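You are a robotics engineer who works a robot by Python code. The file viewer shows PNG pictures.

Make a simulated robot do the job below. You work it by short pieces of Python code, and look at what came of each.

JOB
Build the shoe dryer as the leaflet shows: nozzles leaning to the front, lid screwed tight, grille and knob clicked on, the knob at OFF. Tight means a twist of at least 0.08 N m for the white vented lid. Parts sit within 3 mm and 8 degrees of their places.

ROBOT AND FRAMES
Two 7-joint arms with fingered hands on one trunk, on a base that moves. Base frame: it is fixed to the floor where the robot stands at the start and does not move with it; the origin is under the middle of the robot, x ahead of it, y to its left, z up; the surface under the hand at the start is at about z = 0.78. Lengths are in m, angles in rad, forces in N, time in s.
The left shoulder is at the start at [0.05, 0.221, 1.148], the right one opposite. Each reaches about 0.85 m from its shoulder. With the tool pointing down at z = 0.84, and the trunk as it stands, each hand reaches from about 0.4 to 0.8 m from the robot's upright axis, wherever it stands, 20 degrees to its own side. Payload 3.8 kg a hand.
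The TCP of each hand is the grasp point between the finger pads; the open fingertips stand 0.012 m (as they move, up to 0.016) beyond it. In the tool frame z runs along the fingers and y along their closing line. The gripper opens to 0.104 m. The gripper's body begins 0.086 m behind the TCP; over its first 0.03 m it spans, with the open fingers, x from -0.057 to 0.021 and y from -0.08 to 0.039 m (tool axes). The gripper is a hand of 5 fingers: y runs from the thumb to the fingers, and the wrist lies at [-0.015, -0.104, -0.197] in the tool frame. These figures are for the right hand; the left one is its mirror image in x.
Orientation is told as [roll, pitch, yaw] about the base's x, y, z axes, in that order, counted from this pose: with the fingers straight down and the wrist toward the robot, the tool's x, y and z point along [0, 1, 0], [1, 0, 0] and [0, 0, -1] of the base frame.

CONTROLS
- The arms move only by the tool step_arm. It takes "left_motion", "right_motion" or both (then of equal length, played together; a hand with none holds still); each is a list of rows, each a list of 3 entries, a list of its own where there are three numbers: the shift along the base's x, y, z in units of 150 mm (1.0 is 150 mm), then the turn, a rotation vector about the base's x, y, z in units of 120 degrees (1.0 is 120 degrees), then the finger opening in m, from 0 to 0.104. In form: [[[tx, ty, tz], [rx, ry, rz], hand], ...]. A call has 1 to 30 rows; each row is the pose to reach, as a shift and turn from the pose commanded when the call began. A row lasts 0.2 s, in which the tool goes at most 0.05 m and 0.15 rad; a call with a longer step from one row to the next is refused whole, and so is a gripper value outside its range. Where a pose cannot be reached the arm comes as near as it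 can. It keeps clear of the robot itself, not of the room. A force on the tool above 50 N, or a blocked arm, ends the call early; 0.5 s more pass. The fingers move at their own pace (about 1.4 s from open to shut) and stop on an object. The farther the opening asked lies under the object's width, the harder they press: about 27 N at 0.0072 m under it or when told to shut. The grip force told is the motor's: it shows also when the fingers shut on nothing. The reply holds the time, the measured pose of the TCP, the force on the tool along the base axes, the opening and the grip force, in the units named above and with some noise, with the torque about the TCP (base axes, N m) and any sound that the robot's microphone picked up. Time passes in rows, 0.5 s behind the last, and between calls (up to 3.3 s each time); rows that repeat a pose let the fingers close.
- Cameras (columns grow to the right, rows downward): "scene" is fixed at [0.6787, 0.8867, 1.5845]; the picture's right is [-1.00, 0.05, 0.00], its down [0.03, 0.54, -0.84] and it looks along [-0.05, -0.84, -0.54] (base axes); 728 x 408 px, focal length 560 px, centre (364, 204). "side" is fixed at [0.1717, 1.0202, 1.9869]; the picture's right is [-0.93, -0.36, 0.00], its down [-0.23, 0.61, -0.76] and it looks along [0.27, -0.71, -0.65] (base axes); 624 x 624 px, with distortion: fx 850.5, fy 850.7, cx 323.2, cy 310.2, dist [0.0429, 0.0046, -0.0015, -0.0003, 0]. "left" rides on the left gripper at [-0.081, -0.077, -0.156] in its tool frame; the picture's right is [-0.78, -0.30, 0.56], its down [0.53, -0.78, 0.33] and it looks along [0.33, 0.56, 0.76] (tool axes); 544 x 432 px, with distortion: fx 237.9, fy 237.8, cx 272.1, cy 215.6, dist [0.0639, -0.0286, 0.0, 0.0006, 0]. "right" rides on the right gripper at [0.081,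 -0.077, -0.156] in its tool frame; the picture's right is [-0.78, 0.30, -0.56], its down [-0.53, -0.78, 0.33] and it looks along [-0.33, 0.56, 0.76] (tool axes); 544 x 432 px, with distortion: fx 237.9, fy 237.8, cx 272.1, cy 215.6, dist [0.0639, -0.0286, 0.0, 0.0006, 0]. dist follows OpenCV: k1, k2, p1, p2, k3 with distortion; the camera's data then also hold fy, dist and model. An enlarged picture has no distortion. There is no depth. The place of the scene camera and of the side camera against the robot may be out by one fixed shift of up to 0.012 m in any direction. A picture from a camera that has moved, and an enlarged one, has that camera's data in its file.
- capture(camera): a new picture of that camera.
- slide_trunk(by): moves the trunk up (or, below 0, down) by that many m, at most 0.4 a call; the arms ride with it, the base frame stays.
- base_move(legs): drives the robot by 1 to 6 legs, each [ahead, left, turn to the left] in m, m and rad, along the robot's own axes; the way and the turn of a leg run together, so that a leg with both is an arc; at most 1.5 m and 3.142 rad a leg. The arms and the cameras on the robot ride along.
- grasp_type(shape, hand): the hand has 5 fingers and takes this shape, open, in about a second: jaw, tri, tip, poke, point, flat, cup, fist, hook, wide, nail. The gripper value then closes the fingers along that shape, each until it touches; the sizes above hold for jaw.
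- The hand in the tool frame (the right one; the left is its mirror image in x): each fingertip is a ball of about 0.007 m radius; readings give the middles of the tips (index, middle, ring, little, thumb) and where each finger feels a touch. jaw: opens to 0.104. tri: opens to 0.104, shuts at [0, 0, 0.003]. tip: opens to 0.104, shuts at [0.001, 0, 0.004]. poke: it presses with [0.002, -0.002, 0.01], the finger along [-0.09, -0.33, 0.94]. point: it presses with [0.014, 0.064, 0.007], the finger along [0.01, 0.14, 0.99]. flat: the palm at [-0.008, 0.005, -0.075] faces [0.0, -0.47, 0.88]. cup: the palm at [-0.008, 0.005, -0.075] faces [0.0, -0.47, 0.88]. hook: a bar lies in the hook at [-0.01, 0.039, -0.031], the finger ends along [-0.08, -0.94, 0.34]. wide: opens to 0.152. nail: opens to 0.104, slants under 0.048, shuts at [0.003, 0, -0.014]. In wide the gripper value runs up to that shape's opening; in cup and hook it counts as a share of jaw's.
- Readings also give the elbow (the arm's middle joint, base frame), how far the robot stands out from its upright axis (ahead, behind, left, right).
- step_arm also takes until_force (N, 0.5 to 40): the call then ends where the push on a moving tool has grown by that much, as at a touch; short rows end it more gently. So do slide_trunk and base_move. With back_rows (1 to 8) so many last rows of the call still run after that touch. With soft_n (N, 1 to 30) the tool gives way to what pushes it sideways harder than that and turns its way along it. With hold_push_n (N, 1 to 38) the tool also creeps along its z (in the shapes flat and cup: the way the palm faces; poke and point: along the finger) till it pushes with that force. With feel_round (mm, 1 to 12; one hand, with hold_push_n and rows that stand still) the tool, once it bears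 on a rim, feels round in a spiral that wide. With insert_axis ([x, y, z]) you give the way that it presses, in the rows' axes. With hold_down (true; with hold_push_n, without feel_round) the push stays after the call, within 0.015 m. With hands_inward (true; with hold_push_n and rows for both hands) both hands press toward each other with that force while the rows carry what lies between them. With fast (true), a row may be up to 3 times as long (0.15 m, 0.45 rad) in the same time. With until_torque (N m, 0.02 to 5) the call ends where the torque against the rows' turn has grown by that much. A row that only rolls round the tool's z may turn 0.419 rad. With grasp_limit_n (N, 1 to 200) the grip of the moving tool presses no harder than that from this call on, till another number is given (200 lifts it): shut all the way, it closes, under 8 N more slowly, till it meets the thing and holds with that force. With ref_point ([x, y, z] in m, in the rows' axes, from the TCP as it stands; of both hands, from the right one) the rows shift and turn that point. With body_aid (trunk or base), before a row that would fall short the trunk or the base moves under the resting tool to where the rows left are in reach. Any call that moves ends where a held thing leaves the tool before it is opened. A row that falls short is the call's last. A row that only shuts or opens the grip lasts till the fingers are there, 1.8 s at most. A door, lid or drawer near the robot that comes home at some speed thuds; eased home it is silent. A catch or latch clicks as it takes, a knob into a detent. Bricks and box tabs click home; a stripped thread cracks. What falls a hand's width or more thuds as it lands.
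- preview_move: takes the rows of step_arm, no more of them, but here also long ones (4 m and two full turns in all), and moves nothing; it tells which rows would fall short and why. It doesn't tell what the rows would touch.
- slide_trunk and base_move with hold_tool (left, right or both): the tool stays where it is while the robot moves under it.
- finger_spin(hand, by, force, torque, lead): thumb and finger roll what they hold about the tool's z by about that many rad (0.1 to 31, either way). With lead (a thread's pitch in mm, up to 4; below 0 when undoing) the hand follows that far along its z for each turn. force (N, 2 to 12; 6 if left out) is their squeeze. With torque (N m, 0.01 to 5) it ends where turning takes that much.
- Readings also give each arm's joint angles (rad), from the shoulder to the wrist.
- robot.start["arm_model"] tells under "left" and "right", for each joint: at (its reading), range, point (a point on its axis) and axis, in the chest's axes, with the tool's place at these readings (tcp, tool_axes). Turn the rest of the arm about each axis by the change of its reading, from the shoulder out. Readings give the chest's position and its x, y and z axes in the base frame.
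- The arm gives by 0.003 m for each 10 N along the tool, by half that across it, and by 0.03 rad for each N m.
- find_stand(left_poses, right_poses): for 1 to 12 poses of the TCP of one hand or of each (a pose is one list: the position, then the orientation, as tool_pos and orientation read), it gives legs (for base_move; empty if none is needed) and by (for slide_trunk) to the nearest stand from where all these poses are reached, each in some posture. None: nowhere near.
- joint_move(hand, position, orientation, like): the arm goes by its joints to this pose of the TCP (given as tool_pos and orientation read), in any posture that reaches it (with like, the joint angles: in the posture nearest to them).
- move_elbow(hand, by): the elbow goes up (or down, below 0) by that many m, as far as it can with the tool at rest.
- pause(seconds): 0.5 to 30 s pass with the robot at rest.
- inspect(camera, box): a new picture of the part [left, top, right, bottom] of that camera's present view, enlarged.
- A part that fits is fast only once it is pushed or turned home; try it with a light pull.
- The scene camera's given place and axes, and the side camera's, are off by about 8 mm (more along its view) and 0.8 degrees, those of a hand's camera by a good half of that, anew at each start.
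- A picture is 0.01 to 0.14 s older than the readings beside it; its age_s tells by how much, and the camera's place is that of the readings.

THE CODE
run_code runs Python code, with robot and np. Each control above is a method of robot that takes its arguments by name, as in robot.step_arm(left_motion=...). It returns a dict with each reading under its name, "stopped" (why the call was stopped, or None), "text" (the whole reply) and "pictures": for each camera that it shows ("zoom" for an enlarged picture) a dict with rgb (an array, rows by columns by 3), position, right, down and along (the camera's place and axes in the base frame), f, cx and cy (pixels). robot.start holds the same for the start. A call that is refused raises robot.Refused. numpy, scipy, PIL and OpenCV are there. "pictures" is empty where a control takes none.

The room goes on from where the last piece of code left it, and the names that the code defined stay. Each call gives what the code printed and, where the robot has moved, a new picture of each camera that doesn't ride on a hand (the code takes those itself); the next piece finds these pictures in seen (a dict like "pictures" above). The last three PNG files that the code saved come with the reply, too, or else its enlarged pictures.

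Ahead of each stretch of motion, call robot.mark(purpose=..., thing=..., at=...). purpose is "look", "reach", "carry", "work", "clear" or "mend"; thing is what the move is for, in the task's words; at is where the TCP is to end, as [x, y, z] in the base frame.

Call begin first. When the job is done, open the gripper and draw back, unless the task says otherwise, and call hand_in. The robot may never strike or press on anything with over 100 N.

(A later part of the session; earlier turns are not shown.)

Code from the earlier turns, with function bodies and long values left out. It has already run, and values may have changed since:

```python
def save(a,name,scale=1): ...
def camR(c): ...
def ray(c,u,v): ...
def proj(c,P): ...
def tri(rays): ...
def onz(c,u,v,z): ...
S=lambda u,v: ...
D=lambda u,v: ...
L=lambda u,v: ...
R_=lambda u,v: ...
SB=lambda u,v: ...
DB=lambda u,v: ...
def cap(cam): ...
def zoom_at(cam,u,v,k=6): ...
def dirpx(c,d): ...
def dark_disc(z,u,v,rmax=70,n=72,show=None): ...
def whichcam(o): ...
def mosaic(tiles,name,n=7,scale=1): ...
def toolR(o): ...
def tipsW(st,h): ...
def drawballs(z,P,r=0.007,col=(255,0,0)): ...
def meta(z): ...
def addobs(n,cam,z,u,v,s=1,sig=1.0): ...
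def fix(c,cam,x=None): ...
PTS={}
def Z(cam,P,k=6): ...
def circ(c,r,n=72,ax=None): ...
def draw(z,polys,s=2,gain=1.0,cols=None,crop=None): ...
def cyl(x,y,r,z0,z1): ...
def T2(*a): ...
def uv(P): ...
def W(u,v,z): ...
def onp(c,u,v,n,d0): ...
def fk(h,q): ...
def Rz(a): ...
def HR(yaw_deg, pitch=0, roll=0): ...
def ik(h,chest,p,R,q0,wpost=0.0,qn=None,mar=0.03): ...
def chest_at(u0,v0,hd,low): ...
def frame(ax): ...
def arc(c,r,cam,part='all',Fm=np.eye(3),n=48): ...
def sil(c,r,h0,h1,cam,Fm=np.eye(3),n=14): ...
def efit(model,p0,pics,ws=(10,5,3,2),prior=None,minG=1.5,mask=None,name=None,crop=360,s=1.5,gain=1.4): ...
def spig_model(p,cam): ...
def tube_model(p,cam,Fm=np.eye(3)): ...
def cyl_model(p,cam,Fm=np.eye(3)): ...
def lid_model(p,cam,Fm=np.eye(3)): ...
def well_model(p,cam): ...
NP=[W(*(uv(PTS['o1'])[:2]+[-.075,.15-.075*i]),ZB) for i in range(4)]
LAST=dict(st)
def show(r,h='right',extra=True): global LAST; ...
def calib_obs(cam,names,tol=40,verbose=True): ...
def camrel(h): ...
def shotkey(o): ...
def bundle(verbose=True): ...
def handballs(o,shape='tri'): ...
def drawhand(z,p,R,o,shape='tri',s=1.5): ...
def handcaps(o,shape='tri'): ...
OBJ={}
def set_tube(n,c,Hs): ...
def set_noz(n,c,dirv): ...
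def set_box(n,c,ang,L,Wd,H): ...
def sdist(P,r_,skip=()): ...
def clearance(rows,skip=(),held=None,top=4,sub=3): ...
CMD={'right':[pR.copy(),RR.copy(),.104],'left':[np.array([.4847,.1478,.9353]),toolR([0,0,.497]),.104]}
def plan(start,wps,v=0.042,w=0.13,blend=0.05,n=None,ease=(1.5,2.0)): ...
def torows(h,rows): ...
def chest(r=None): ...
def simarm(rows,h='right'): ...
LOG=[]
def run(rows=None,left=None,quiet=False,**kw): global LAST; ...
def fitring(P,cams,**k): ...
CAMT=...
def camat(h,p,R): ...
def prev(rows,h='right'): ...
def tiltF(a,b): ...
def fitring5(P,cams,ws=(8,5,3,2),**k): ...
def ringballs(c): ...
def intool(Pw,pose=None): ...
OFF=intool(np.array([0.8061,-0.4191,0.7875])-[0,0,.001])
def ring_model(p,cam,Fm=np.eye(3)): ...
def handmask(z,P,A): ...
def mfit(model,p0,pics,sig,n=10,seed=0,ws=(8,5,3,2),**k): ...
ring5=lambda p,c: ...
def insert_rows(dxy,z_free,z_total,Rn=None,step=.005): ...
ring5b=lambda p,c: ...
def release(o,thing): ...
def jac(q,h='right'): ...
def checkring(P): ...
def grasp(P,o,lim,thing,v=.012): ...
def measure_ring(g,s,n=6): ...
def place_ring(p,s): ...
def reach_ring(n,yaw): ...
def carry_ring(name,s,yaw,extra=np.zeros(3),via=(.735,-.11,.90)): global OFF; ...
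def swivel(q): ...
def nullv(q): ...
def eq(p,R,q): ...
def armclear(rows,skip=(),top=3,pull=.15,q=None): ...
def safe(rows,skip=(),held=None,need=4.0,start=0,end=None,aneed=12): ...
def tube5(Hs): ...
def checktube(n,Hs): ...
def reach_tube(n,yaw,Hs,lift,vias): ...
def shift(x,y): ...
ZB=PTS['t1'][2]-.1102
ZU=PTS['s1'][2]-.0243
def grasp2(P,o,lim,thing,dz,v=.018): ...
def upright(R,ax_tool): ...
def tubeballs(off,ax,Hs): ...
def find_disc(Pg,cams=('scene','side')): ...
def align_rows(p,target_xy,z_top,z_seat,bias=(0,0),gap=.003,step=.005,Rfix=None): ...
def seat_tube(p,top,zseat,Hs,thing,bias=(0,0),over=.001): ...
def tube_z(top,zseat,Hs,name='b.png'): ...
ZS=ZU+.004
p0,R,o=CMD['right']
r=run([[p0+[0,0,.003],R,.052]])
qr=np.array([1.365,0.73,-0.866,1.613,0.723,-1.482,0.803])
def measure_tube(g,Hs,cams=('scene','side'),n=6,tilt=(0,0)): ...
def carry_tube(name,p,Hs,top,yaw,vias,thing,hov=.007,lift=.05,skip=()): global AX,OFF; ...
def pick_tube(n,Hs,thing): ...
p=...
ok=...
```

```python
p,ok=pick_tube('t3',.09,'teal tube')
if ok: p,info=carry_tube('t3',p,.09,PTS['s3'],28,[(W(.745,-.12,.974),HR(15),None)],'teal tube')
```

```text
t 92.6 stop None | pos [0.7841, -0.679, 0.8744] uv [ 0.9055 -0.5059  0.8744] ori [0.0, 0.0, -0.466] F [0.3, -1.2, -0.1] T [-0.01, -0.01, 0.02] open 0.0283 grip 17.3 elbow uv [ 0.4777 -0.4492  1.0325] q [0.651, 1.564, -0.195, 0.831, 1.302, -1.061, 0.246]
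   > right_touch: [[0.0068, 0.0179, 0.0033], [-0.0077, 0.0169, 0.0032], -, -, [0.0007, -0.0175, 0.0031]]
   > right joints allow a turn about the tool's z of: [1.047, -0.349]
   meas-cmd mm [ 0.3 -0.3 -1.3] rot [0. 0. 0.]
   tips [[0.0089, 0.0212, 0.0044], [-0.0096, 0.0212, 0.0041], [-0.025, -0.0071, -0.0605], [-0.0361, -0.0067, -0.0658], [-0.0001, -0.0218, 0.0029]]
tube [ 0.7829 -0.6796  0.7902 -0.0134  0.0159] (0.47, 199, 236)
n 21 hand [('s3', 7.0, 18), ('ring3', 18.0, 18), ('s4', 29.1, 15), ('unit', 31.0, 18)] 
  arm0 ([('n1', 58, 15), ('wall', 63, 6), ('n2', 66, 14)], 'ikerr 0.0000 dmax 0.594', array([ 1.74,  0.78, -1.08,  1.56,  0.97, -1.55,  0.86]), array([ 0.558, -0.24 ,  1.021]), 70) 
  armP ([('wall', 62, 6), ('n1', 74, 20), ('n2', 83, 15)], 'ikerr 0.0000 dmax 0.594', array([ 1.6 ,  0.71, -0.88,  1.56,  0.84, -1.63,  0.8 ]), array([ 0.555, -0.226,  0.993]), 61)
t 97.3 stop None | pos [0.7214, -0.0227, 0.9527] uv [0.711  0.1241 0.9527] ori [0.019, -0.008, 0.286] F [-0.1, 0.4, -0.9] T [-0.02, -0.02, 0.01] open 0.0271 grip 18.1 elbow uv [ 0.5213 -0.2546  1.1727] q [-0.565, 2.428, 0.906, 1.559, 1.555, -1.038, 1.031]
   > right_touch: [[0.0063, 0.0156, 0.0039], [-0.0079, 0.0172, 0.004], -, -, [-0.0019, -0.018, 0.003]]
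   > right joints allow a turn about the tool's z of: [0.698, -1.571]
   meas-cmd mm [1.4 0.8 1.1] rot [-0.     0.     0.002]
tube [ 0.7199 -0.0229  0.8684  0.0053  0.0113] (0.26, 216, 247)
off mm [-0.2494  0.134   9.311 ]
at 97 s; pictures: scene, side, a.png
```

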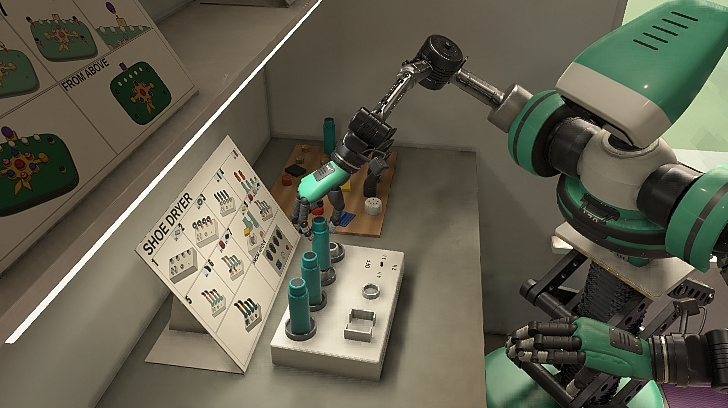

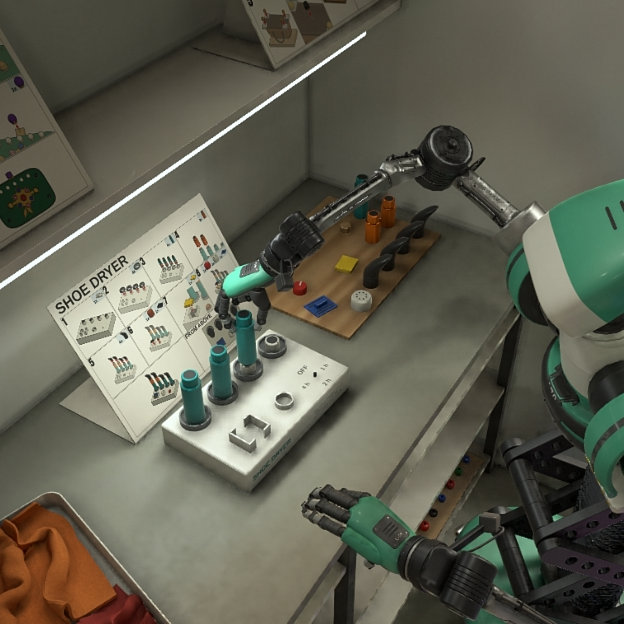

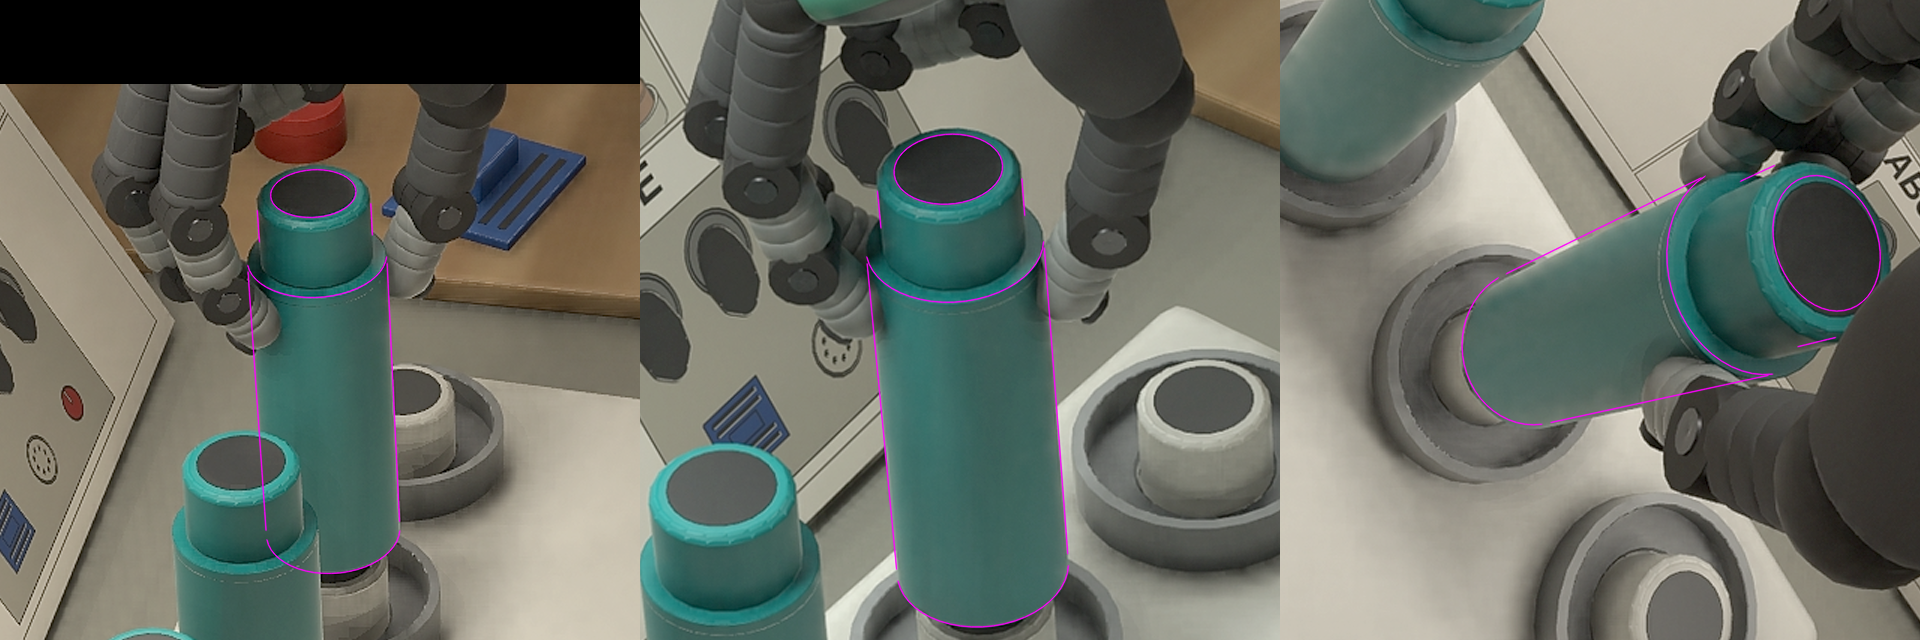

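```python
print(prev(align_rows(p,PTS['s3'],PTS['s3'][2],ZS-.002)))
ok=seat_tube(p,PTS['s3'],ZS,.09,'teal tube',over=.002); print(ok)
if ok:
    release(.052,'teal tube'); set_tube('T3',[*PTS['s3'][:2],ZS],.09); del OBJ['s3']
    P=np.array([*PTS['t4'][:2],ZB+.09-.0038]); p0=CMD['right'][0]
    rows=plan(CMD['right'],[(p0+[0,0,.065],None,None),(W(.75,-.14,.975),HR(12),.052),(P+[0,0,.075],HR(-15),.052),(P+[0,0,.046],None,None)],blend=[.02,.08,.04],ease=(1.5,3))
    print(safe(rows,start=2),prev(rows)); print(np.round(simarm(rows),2))
```

```text
every row is in reach
t 99.2 stop None | pos [0.7191, -0.0226, 0.9222] uv [0.7087 0.1237 0.9222] ori [0.013, -0.02, 0.285] F [0.5, 0.0, 5.1] T [-0.05, 0.0, -0.01] open 0.027 grip 18.6 elbow uv [ 0.5243 -0.254   1.1696] q [-0.595, 2.424, 0.869, 1.602, 1.487, -0.984, 1.101]
   > right_touch: [[0.0069, 0.0156, 0.0042], [-0.0077, 0.0175, 0.0034], -, -, [-0.0011, -0.0179, 0.0032]]
   > right joints allow a turn about the tool's z of: [0.698, -1.745]
   meas-cmd mm [-0.2  0.6  2.2] rot [ 0.003 -0.002  0.001]
seated mm [-0.4221 -0.2201  0.1947] tilt [-0.0003 -0.    ] (0.23, 174, 198)
True
t 101.8 stop None | pos [0.7196, -0.0225, 0.9222] uv [0.7092 0.1239 0.9222] ori [0.011, -0.02, 0.285] F [-0.3, 0.9, -0.2] T [0.0, -0.02, 0.01] open 0.0525 grip 0.1 elbow uv [ 0.5243 -0.254   1.1696] q [-0.593, 2.426, 0.867, 1.6, 1.487, -0.986, 1.101]
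   > left_mean force: [-0.01, 0.17, 0.1]
   > right_mean force: [-0.01, -0.12, 0.6]
   > right joints allow a turn about the tool's z of: [0.698, -1.745]
   meas-cmd mm [0.3 0.7 2.2] rot [ 0.001 -0.002  0.   ]
n 20 hand [('t4', 18.7, 17), ('T3', 28.9, 0), ('wall', 36.7, 16), ('o2', 53.8, 17)] 
  arm0 ([('wall', 77, 19), ('shelf', 104, 16), ('table', 110, 19)], 'ikerr 0.0000 dmax 0.532', array([ 0.04,  1.21,  1.06,  1.29,  0.77, -1.52,  0.2 ]), array([ 0.443, -0.464,  0.954]), 42) 
  armP ([('wall', 40, 19), ('shelf', 104, 16), ('T3', 174, 0)], 'ikerr 0.0000 dmax 0.532', array([ 1.39,  1.93, -1.07,  1.29,  1.45, -1.07,  0.43]), array([ 0.399, -0.501,  1.082]), 93)
True every row is in reach
[[ 0.52 -0.25  1.17  0.48  0.   -0.58  2.43  0.87  1.59  1.51 -1.    1.08]
 [ 0.52 -0.26  1.18  0.49  0.   -0.54  2.44  0.9   1.55  1.58 -1.06  1.01]
 [ 0.51 -0.28  1.18  0.47  0.   -0.47  2.36  0.88  1.6   1.57 -1.1   1.  ]
 [ 0.51 -0.32  1.18  0.46  0.   -0.4   2.25  0.83  1.69  1.54 -1.13  1.01]
 [ 0.51 -0.35  1.17  0.44  0.   -0.31  2.15  0.76  1.75  1.51 -1.16  1.  ]
 [ 0.5  -0.38  1.15  0.43  0.   -0.22  2.04  0.7   1.8   1.47 -1.2   0.98]
 [ 0.49 -0.4   1.13  0.42  0.   -0.12  1.93  0.63  1.84  1.43 -1.25  0.95]
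 [ 0.48 -0.43  1.1   0.42  0.   -0.04  1.8   0.6   1.86  1.36 -1.34  0.9 ]
 [ 0.48 -0.44  1.07  0.42  0.    0.02  1.65  0.62  1.87  1.27 -1.44  0.83]
 [ 0.47 -0.45  1.03  0.42  0.    0.04  1.52  0.67  1.86  1.19 -1.53  0.75]
 [ 0.46 -0.46  1.    0.42  0.    0.05  1.42  0.74  1.84  1.11 -1.6   0.67]
 [ 0.46 -0.46  0.98  0.43  0.    0.04  1.34  0.81  1.8   1.04 -1.64  0.59]
 [ 0.45 -0.46  0.97  0.44  0.    0.03  1.29  0.88  1.75  0.98 -1.66  0.52]
 [ 0.45 -0.46  0.96  0.46  0.    0.02  1.25  0.94  1.68  0.93 -1.67  0.44]
 [ 0.45 -0.46  0.96  0.47  0.    0.03  1.23  0.98  1.6   0.89 -1.66  0.37]
 [ 0.45 -0.46  0.96  0.49  0.    0.04  1.23  1.02  1.51  0.84 -1.64  0.31]
 [ 0.45 -0.46  0.96  0.51  0.    0.05  1.24  1.05  1.39  0.81 -1.61  0.25]
 [ 0.45 -0.46  0.97  0.53  0.    0.05  1.26  1.06  1.29  0.78 -1.56  0.2 ]
 [ 0.44 -0.46  0.96  0.53  0.    0.04  1.22  1.06  1.29  0.77 -1.53  0.2 ]
 [ 0.44 -0.46  0.95  0.53  0.    0.04  1.21  1.06  1.29  0.77 -1.52  0.2 ]]
at 102 s; pictures: scene, side, b.png
```

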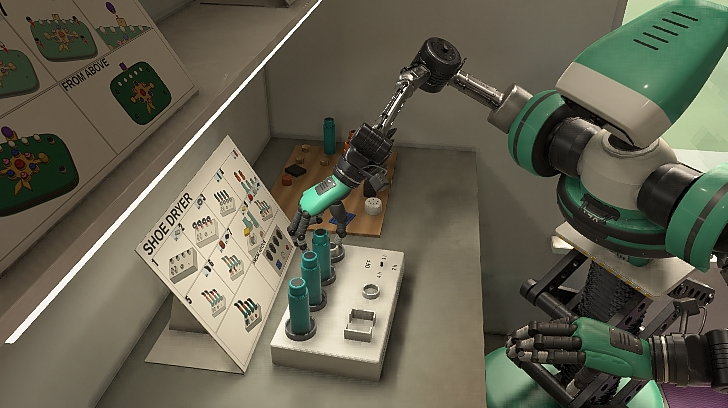

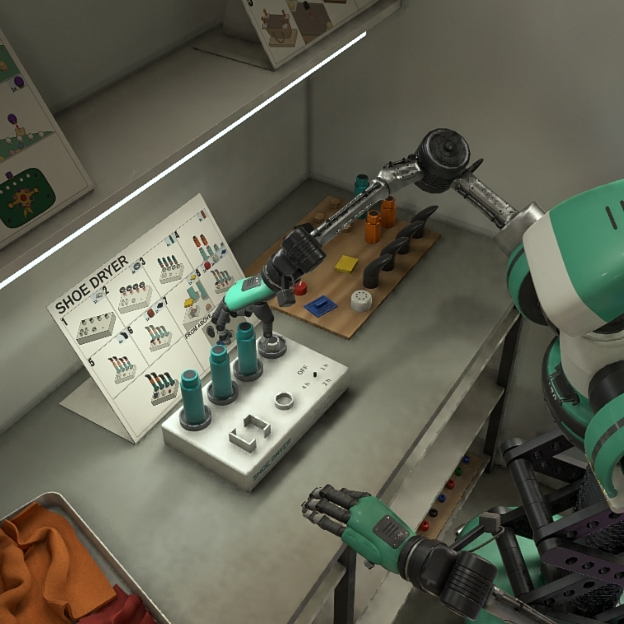

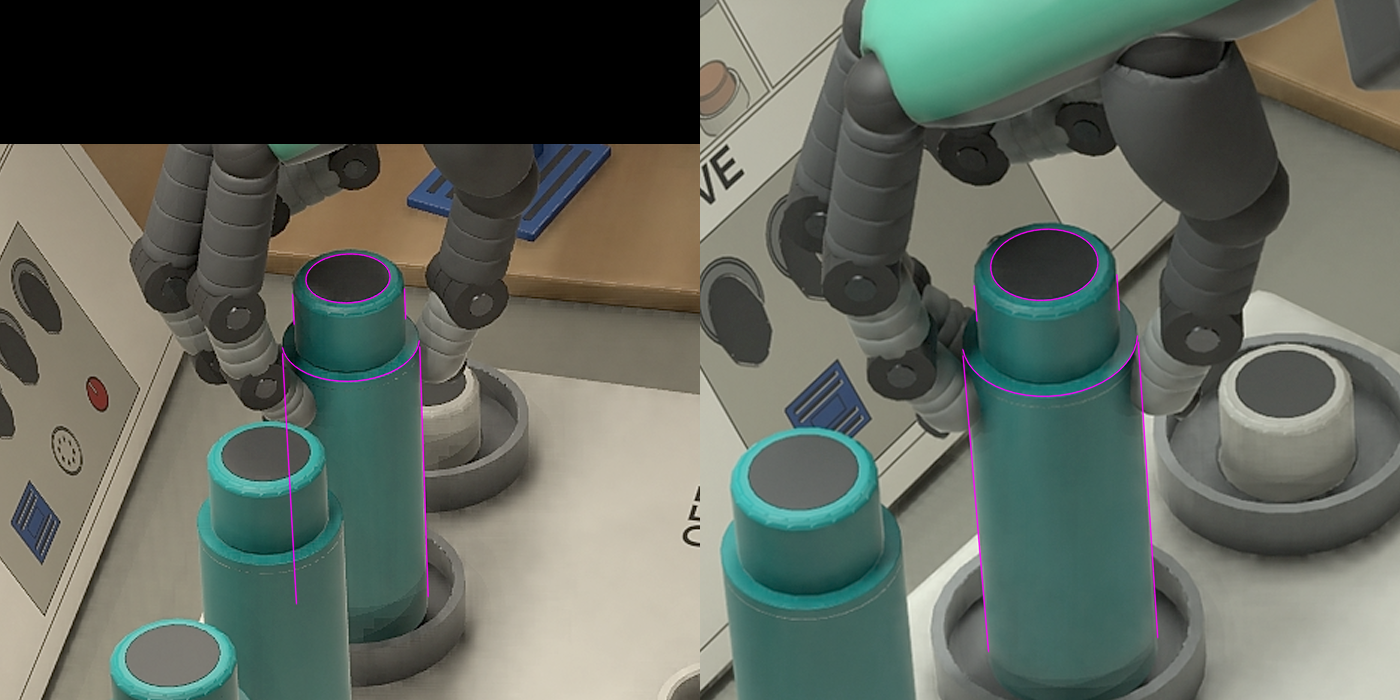

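```python
robot.mark(purpose='reach',thing='teal tube',at=P.tolist()); r=run(rows); print(checktube('t4',.09),swivel(np.array(r['right_joint angles'])))
```

```text
t 106.3 stop None | pos [0.7121, -0.6641, 0.9248] uv [ 0.832  -0.5059  0.9248] ori [-0.001, 0.001, -0.464] F [0.4, 0.2, -0.1] T [-0.02, 0.0, 0.03] open 0.0527 grip 0.0 elbow uv [ 0.4415 -0.4668  0.9563] q [-0.021, 1.23, 1.093, 1.292, 0.799, -1.517, 0.211]
   > right joints allow a turn about the tool's z of: [1.571, -0.873]
   meas-cmd mm [1.4 0.5 3.1] rot [-0.     0.001  0.002]
tube off [ 0.0263 -0.1867] (0.43, 218, 268)
True 43.91210603186276
at 106 s; pictures: scene, side, a.png
```

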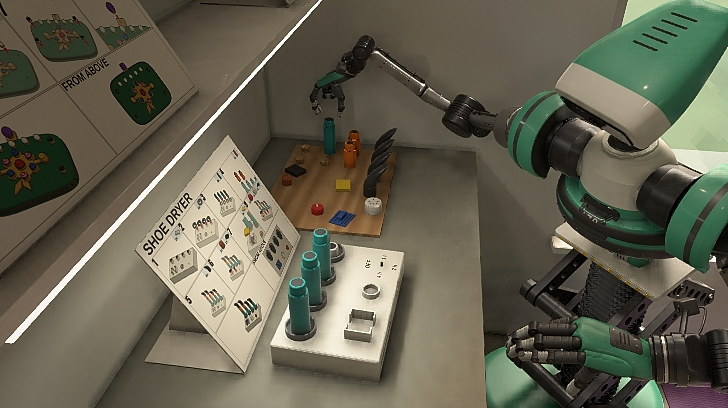

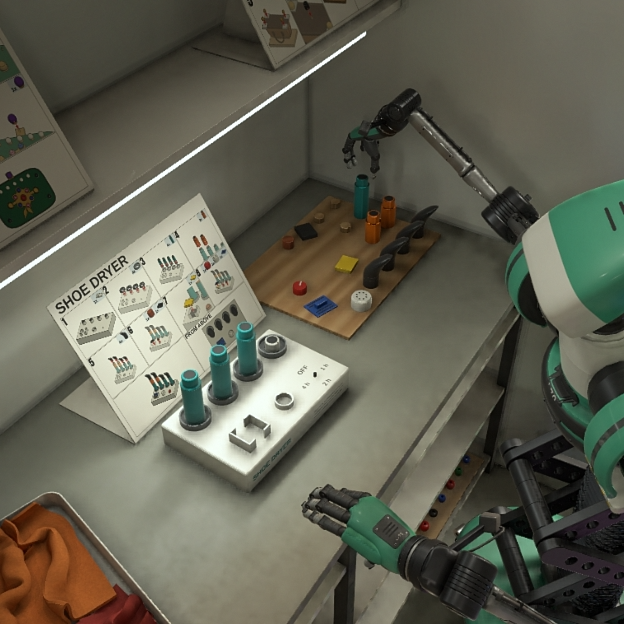

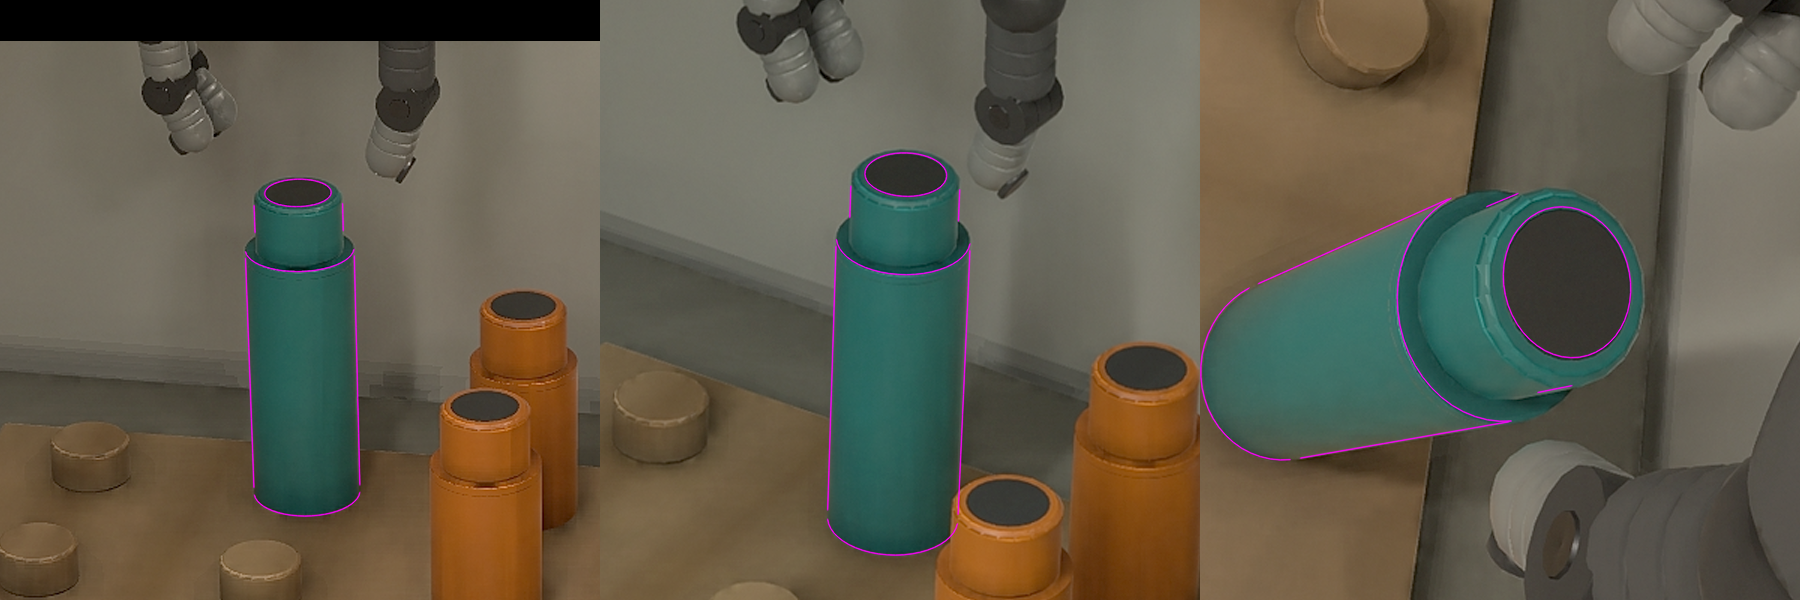

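```python
def handpos():
    c=cap('right'); R=CMD['right'][1]; return c['position']-R@CAMT['right'][0]
print('cam-cmd',(handpos()-CMD['right'][0])*1000,'fk-cmd',(chest()[0]+chest()[1]@fk('right',LAST['right_joint angles'])[0]-CMD['right'][0])*1000)
print(np.round(np.array([(m-c)*1000 for h,t_,c,m in LOG if h=='right'])[-14:],1).tolist())
P=np.array([*PTS['t4'][:2],ZB+.0862])
rows=plan(CMD['right'],[(P,None,None)],v=.018)+plan([P,CMD['right'][1],.03],[(P+[0,0,.05],None,None),(W(.745,-.14,.974),HR(12),None),(PTS['s4']+[0,0,.115],HR(20),None),(PTS['s4']+[0,0,.093],None,None)])
q=np.array(LAST['right_joint angles'])
for dq in (0,.1,.2,.3):
    q2,_,pts=ik('right',chest(),*CMD['right'][:2],q-dq*nullv(q),mar=0); print(round(pts[3][2],3),round(swivel(q2)),armclear(rows,pull=0,q=q2))
```

```text
cam-cmd [-0.1636  2.4283  1.469 ] fk-cmd [0.1545 0.4194 3.7992]
[[1.9, 1.8, 0.6], [2.0, 1.9, 2.7], [0.7, -0.5, -0.8], [0.8, -1.0, -0.0], [0.6, -0.5, -1.2], [1.0, -1.6, -1.2], [0.7, 1.1, 1.6], [0.6, 0.3, 0.2], [1.6, -0.9, -1.8], [0.3, -0.3, -1.3], [1.4, 0.8, 1.1], [-0.2, 0.6, 2.2], [0.3, 0.7, 2.2], [1.4, 0.5, 3.1]]
0.956 44 ([('wall', 70, 5), ('n4', 89, 4), ('table', 91, 4)], 'ikerr 0.0000 dmax 0.530', array([-0.45,  2.23,  0.86,  1.77,  1.45, -1.17,  1.15]), array([ 0.518, -0.317,  1.164]), 112)
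0.951 41 ([('wall', 78, 1), ('table', 82, 4), ('n4', 82, 4)], 'ikerr 0.0000 dmax 0.530', array([-0.38,  2.27,  0.76,  1.77,  1.49, -1.12,  1.16]), array([ 0.511, -0.314,  1.178]), 116)
0.946 38 ([('table', 77, 4), ('n4', 79, 4), ('wall', 81, 3)], 'ikerr 0.0000 dmax 0.530', array([-0.38,  2.27,  0.76,  1.77,  1.5 , -1.12,  1.16]), array([ 0.511, -0.314,  1.178]), 116)
0.941 35 ([('n1', 38, 21), ('n2', 50, 17), ('table', 72, 4)], 'ikerr 0.0000 dmax 0.530', array([ 1.36,  0.75, -0.55,  1.77,  0.69, -1.86,  0.79]), array([ 0.547, -0.254,  0.948]), 50)
at 106 s; pictures: none, as the robot has not moved
```

```python
CMD['right'][0]=CMD['right'][0]+[0,.0005,.0017]
robot.mark(purpose='reach',thing='teal tube',at=P.tolist())
r=robot.move_elbow(hand='right',by=-0.03); show(r); qr=np.array(r['right_joint angles']); print(swivel(qr))
p,ok=pick_tube('t4',.09,'teal tube')
if ok: p,info=carry_tube('t4',p,.09,PTS['s4'],20,[(W(.80,-.33,.955),HR(0),None),(W(.735,-.10,.974),HR(14),None)],'teal tube')
```

```text
t 107.4 stop None | pos [0.7123, -0.664, 0.9245] uv [ 0.8322 -0.5058  0.9245] ori [-0.001, 0.001, -0.464] F [0.3, 0.1, -0.2] T [0.02, -0.02, -0.01] open 0.0527 grip 0.1 elbow uv [ 0.4646 -0.4371  0.9331] q [0.374, 1.131, 0.937, 1.293, 0.569, -1.611, 0.091]
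27.967708501442623
t 109.9 stop None | pos [0.7111, -0.665, 0.8734] uv [ 0.8312 -0.507   0.8734] ori [-0.001, 0.001, -0.464] F [0.8, -0.2, -0.5] T [0.0, 0.0, -0.02] open 0.0278 grip 18.5 elbow uv [ 0.451  -0.4287  0.903 ] q [0.328, 1.023, 0.967, 1.325, 0.527, -1.543, 0.072]
   > right_touch: [[0.008, 0.0148, 0.0036], [-0.0077, 0.0168, 0.0037], -, -, [0.0001, -0.0169, 0.0032]]
   > right joints allow a turn about the tool's z of: [1.745, -1.047]
   meas-cmd mm [ 0.9 -0.6 -2.3] rot [-0.     0.001  0.002]
   tips [[0.01, 0.02, 0.0043], [-0.0088, 0.0214, 0.0043], [-0.0245, -0.0076, -0.0592], [-0.0349, -0.0076, -0.0659], [-0.0003, -0.0226, 0.0029]]
tube [ 0.71   -0.6653  0.79   -0.0036  0.0142] (0.32, 193, 228)
n 19 hand [('s4', 7.1, 16), ('ring4', 18.1, 16), ('o1', 29.2, 2), ('unit', 31.1, 16)] 
  arm0 ([('n1', 33, 14), ('n2', 46, 12), ('table', 62, 0)], 'ikerr 0.0000 dmax 0.528', array([ 1.29,  0.67, -0.44,  1.78,  0.59, -1.9 ,  0.72]), array([ 0.539, -0.24 ,  0.928]), 43) 
  armP ([('n1', 32, 14), ('n2', 45, 12), ('table', 62, 0)], 'ikerr 0.0000 dmax 0.528', array([ 1.23,  0.55, -0.31,  1.78,  0.44, -1.96,  0.61]), array([ 0.529, -0.214,  0.907]), 34)
t 114.1 stop None | pos [0.7018, -0.098, 0.9502] uv [0.7071 0.0464 0.9502] ori [0.011, -0.007, 0.144] F [0.3, 1.0, 0.3] T [0.01, 0.01, 0.01] open 0.028 grip 18.4 elbow uv [ 0.5458 -0.2553  0.9406] q [1.337, 0.752, -0.524, 1.787, 0.679, -1.857, 0.784]
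   > right_touch: [[0.0081, 0.0163, 0.0043], [-0.0074, 0.0167, 0.0046], -, -, [-0.0001, -0.017, 0.0036]]
   > right joints allow a turn about the tool's z of: [1.92, -2.269]
   meas-cmd mm [ 1.2 -1.2 -1.6] rot [ 0.001  0.004 -0.001]
tube [ 0.7009 -0.0961  0.8659  0.0238  0.0083] (0.23, 228, 249)
off mm [-0.7673  0.5027  6.7809]
at 114 s; pictures: scene, side, a.png
```

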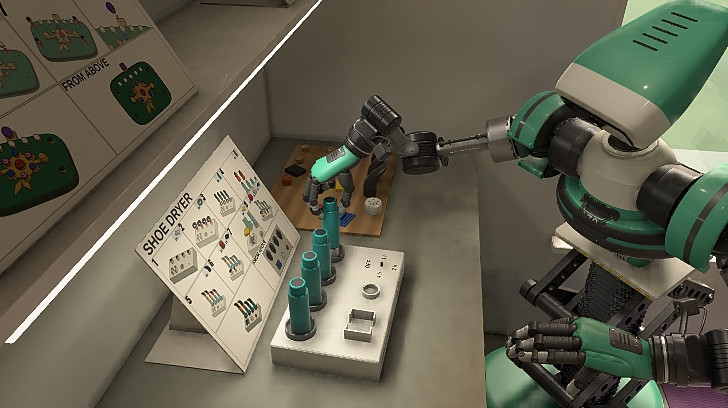

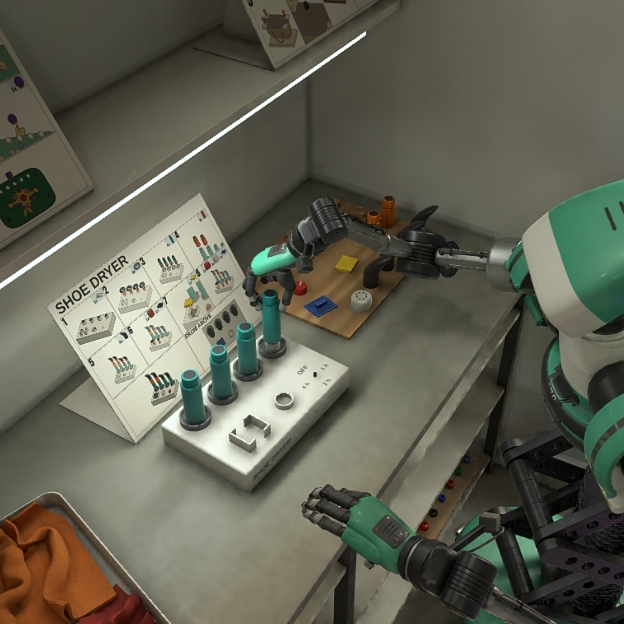

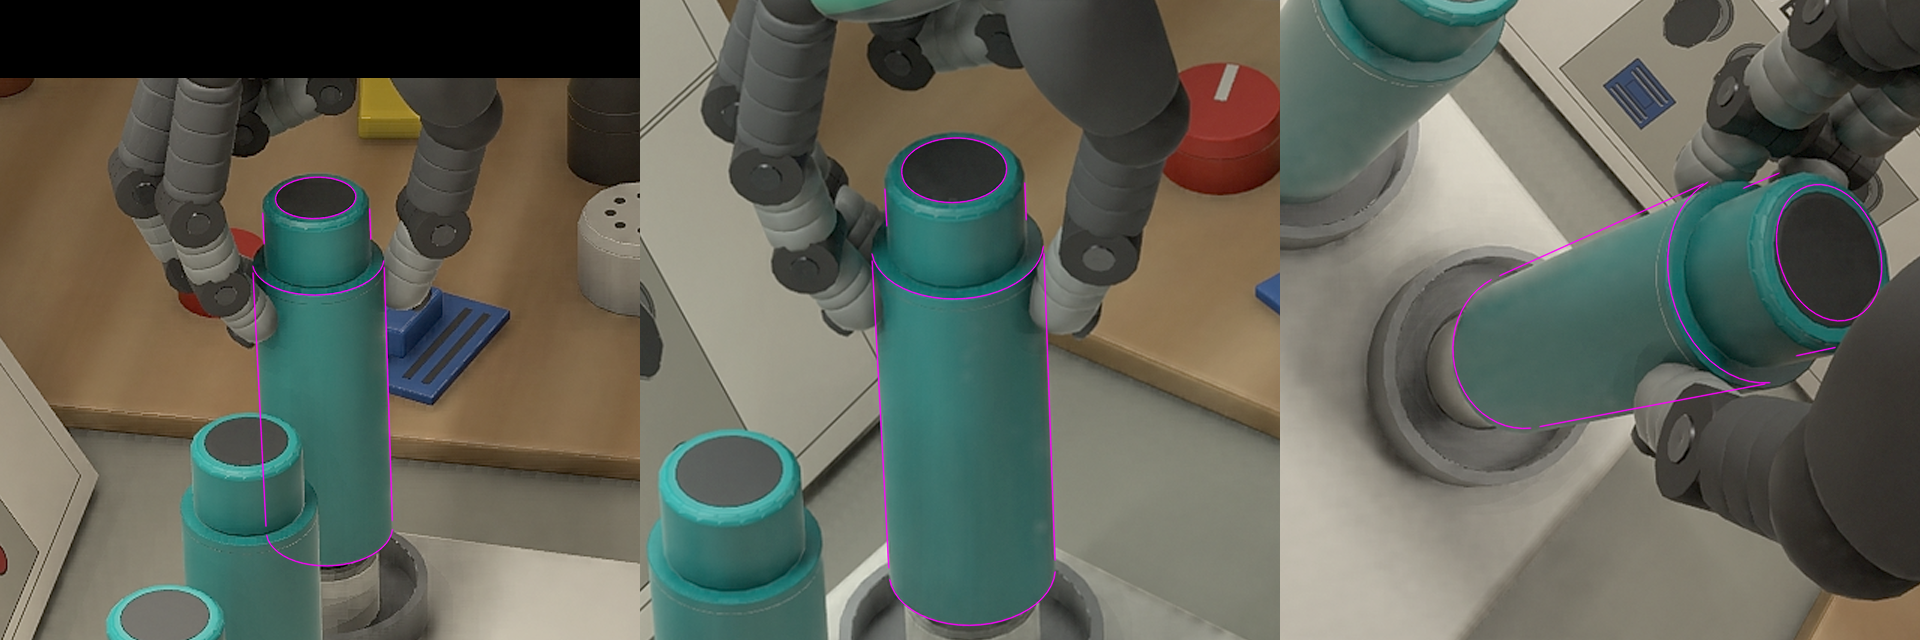

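```python
CMD['right'][0]=CMD['right'][0]-[0,.0005,.0017]
ok=seat_tube(p,PTS['s4'],ZS,.09,'teal tube',over=.002); print(ok)
if ok: release(.052,'teal tube'); set_tube('T4',[*PTS['s4'][:2],ZS],.09); del OBJ['s4']
for n,sk in (('o1',['o1']),('o2',['o1','o2'])):
    for y in (-30,-15,0,15,30):
        P=np.array([*PTS[n][:2],ZB+.0512]); print(n,y,[(a,float(b)) for a,b,_ in clearance([[P+[0,0,dz],HR(y),.052] for dz in (.04,.02,0)],skip=sk,top=3)])
P=np.array([*PTS['o1'][:2],ZB+.0512]); p0=CMD['right'][0]
rows=plan(CMD['right'],[(p0+[0,0,.06],None,None),(W(.76,-.25,.96),HR(5),.052),(P+[0,0,.085],HR(0),.052),(P+[0,0,.046],None,None)],blend=[.02,.08,.04],ease=(1.5,3))
print(safe(rows,start=2),prev(rows)); print(armclear(rows+[[P,HR(0),.05]],pull=0))
```

```text
t 115.9 stop None | pos [0.702, -0.0957, 0.9206] uv [0.7068 0.0486 0.9206] ori [-0.011, -0.019, 0.145] F [-0.3, 0.5, 2.9] T [-0.01, 0.03, 0.02] open 0.028 grip 18.2 elbow uv [ 0.5398 -0.2656  0.9301] q [1.276, 0.764, -0.545, 1.815, 0.641, -1.813, 0.799]
   > right_touch: [[0.0074, 0.0159, 0.0041], [-0.0065, 0.0167, 0.0034], -, -, [-0.0003, -0.0178, 0.0032]]
   > right joints allow a turn about the tool's z of: [2.094, -2.269]
   meas-cmd mm [ 1.3  0.1 -0.4] rot [ 0.005 -0.003 -0.   ]
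seated mm [0.1674 0.3304 0.1459] tilt [ 0.0001 -0.0004] (0.24, 187, 204)
True
t 117.6 stop None | pos [0.7011, -0.0962, 0.9207] uv [0.706  0.048  0.9207] ori [-0.014, -0.018, 0.146] F [0.0, -0.1, 0.2] T [-0.01, -0.01, 0.02] open 0.0517 grip 0.0 elbow uv [ 0.5398 -0.2656  0.9301] q [1.274, 0.764, -0.546, 1.813, 0.641, -1.813, 0.801]
   > left_mean force: [-0.04, -0.03, 0.19]
   > right_mean force: [-0.04, -0.09, 1.14]
   > right joints allow a turn about the tool's z of: [2.094, -2.269]
   meas-cmd mm [ 0.4 -0.4 -0.3] rot [ 0.001 -0.002  0.001]
o1 -30 [('o2', 11.6), ('n3', 31.9), ('peg_t2', 36.3)]
o1 -15 [('o2', 12.1), ('n3', 27.0), ('peg_t2', 34.6)]
o1 0 [('o2', 15.3), ('n3', 25.3), ('peg_t2', 35.7)]
o1 15 [('o2', 17.1), ('n3', 27.1), ('peg_t2', 34.6)]
o1 30 [('o2', 22.7), ('n3', 32.1), ('peg_t2', 35.7)]
o2 -30 [('n4', 32.8), ('wall', 34.7), ('peg_t4', 36.7)]
o2 -15 [('n4', 27.9), ('peg_t4', 35.2), ('wall', 35.7)]
o2 0 [('wall', 17.2), ('n4', 26.1), ('peg_t4', 36.3)]
o2 15 [('wall', -8.3), ('n4', 28.0), ('peg_t4', 35.1)]
o2 30 [('wall', -29.4), ('n4', 33.0), ('peg_t4', 36.4)]
n 16 hand [('o1', 18.7, 13), ('T4', 29.9, 0), ('n3', 45.5, 13), ('o2', 54.1, 13)] 
  arm0 ([('table', 1, 15), ('n1', 34, 0), ('n2', 45, 4)], 'ikerr 0.0000 dmax 0.442', array([ 0.33,  0.8 ,  1.09,  1.77,  0.57, -1.82, -0.09]), array([ 0.428, -0.404,  0.845]), 17) 
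  armP ([('table', 2, 15), ('n1', 30, 3), ('n2', 46, 5)], 'ikerr 0.0000 dmax 0.442', array([ 0.31,  0.8 ,  1.09,  1.77,  0.59, -1.81, -0.08]), array([ 0.426, -0.407,  0.846]), 18)
False every row is in reach
([('table', -22, 16), ('n1', 34, 0), ('n2', 45, 4)], 'ikerr 0.0000 dmax 0.442', array([ 0.28,  0.69,  1.1 ,  1.79,  0.54, -1.73, -0.12]), array([ 0.408, -0.394,  0.822]), 17)
at 118 s; pictures: scene, side, b.png
```

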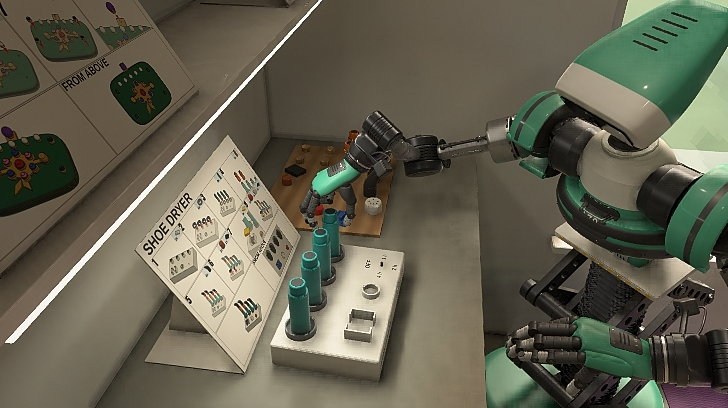

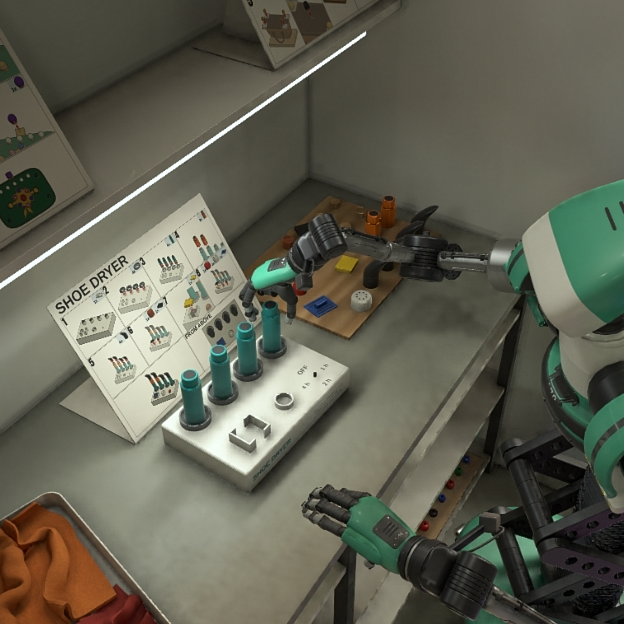

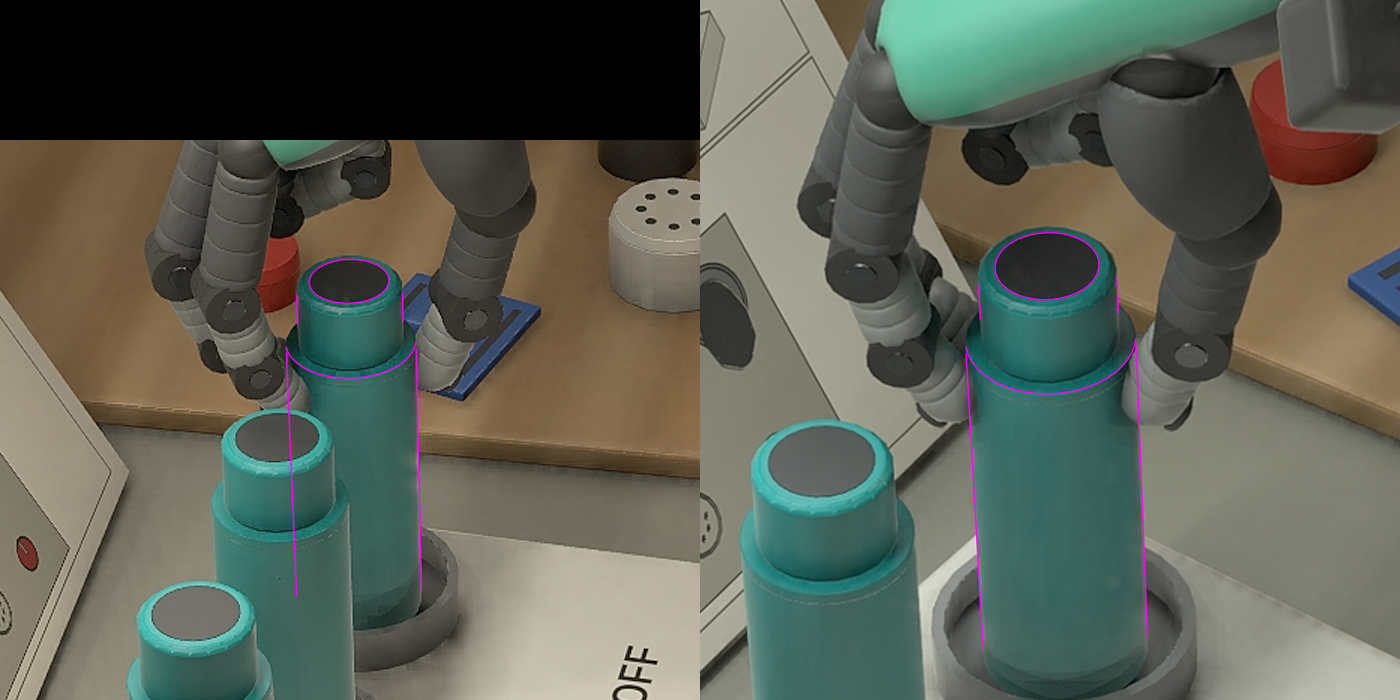

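```python
for i in range(4): NP[i]=np.array([*OBJ['n%d'%(i+1)][0][:2],ZB])
def sock_model(p,cam,Fm=np.eye(3),top=.03):
    c=np.array(p[:3]); return [arc(c,.018,cam,'near',Fm),*sil(c,.018,.002,top,cam,Fm,n=10)]
pics=[Z(c,NP[0]+[-.01,0,.045]) for c in ('scene','side','left','right')]
p,info,t=efit(lambda p,c:sock_model([*p,ZB],c),NP[0][:2],pics[:2],ws=(8,5,3,2)); print(p,info,p-NP[0][:2]); NP[0][:2]=p
bd=(PTS['t2']-PTS['t1']+PTS['t4']-PTS['t3']);bd[2]=0;bd/=np.linalg.norm(bd); print('board front dir',np.degrees(np.arctan2(bd[1],bd[0])))
def gridlines(c,d): return [np.array([c+d*a+[0,0,z] for z in (0,.1)]) for a in np.arange(-.02,.051,.01)]+[np.array([c+d*a+[0,0,z] for a in (-.02,.05)]) for z in np.arange(0,.101,.01)]
save(np.hstack([draw(z,gridlines(NP[0],bd),s=3,gain=2,crop=(NP[0]+bd*.012+[0,0,.048],900)) for z in pics[:2]]),'a.png')
save(np.hstack([draw(z,[],s=2,gain=2,crop=(NP[0]+bd*.012+[0,0,.048],800)) for z in pics[2:]]),'b.png')
```

```text
[ 0.6014 -0.4149] (0.22, 72, 82) [-0.0003 -0.0007]
board front dir 168.98678696220045
Traceback (most recent call last):
  File "code61", line 10, in <module>
    save(np.hstack([draw(z,[],s=2,gain=2,crop=(NP[0]+bd*.012+[0,0,.048],800)) for z in pics[2:]]),'b.png')
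         ~~~~~~~~~^^^^^^^^^^^^^^^^^^^^^^^^^^^^^^^^^^^^^^^^^^^^^^^^^^^^^^^^^^^^^^^^^^^^^^^^^^^^^^^
ValueError: all the input array dimensions except for the concatenation axis must match exactly, but along dimension 0, the array at index 0 has size 800 and the array at index 1 has size 0
at 118 s; pictures: a.png
```

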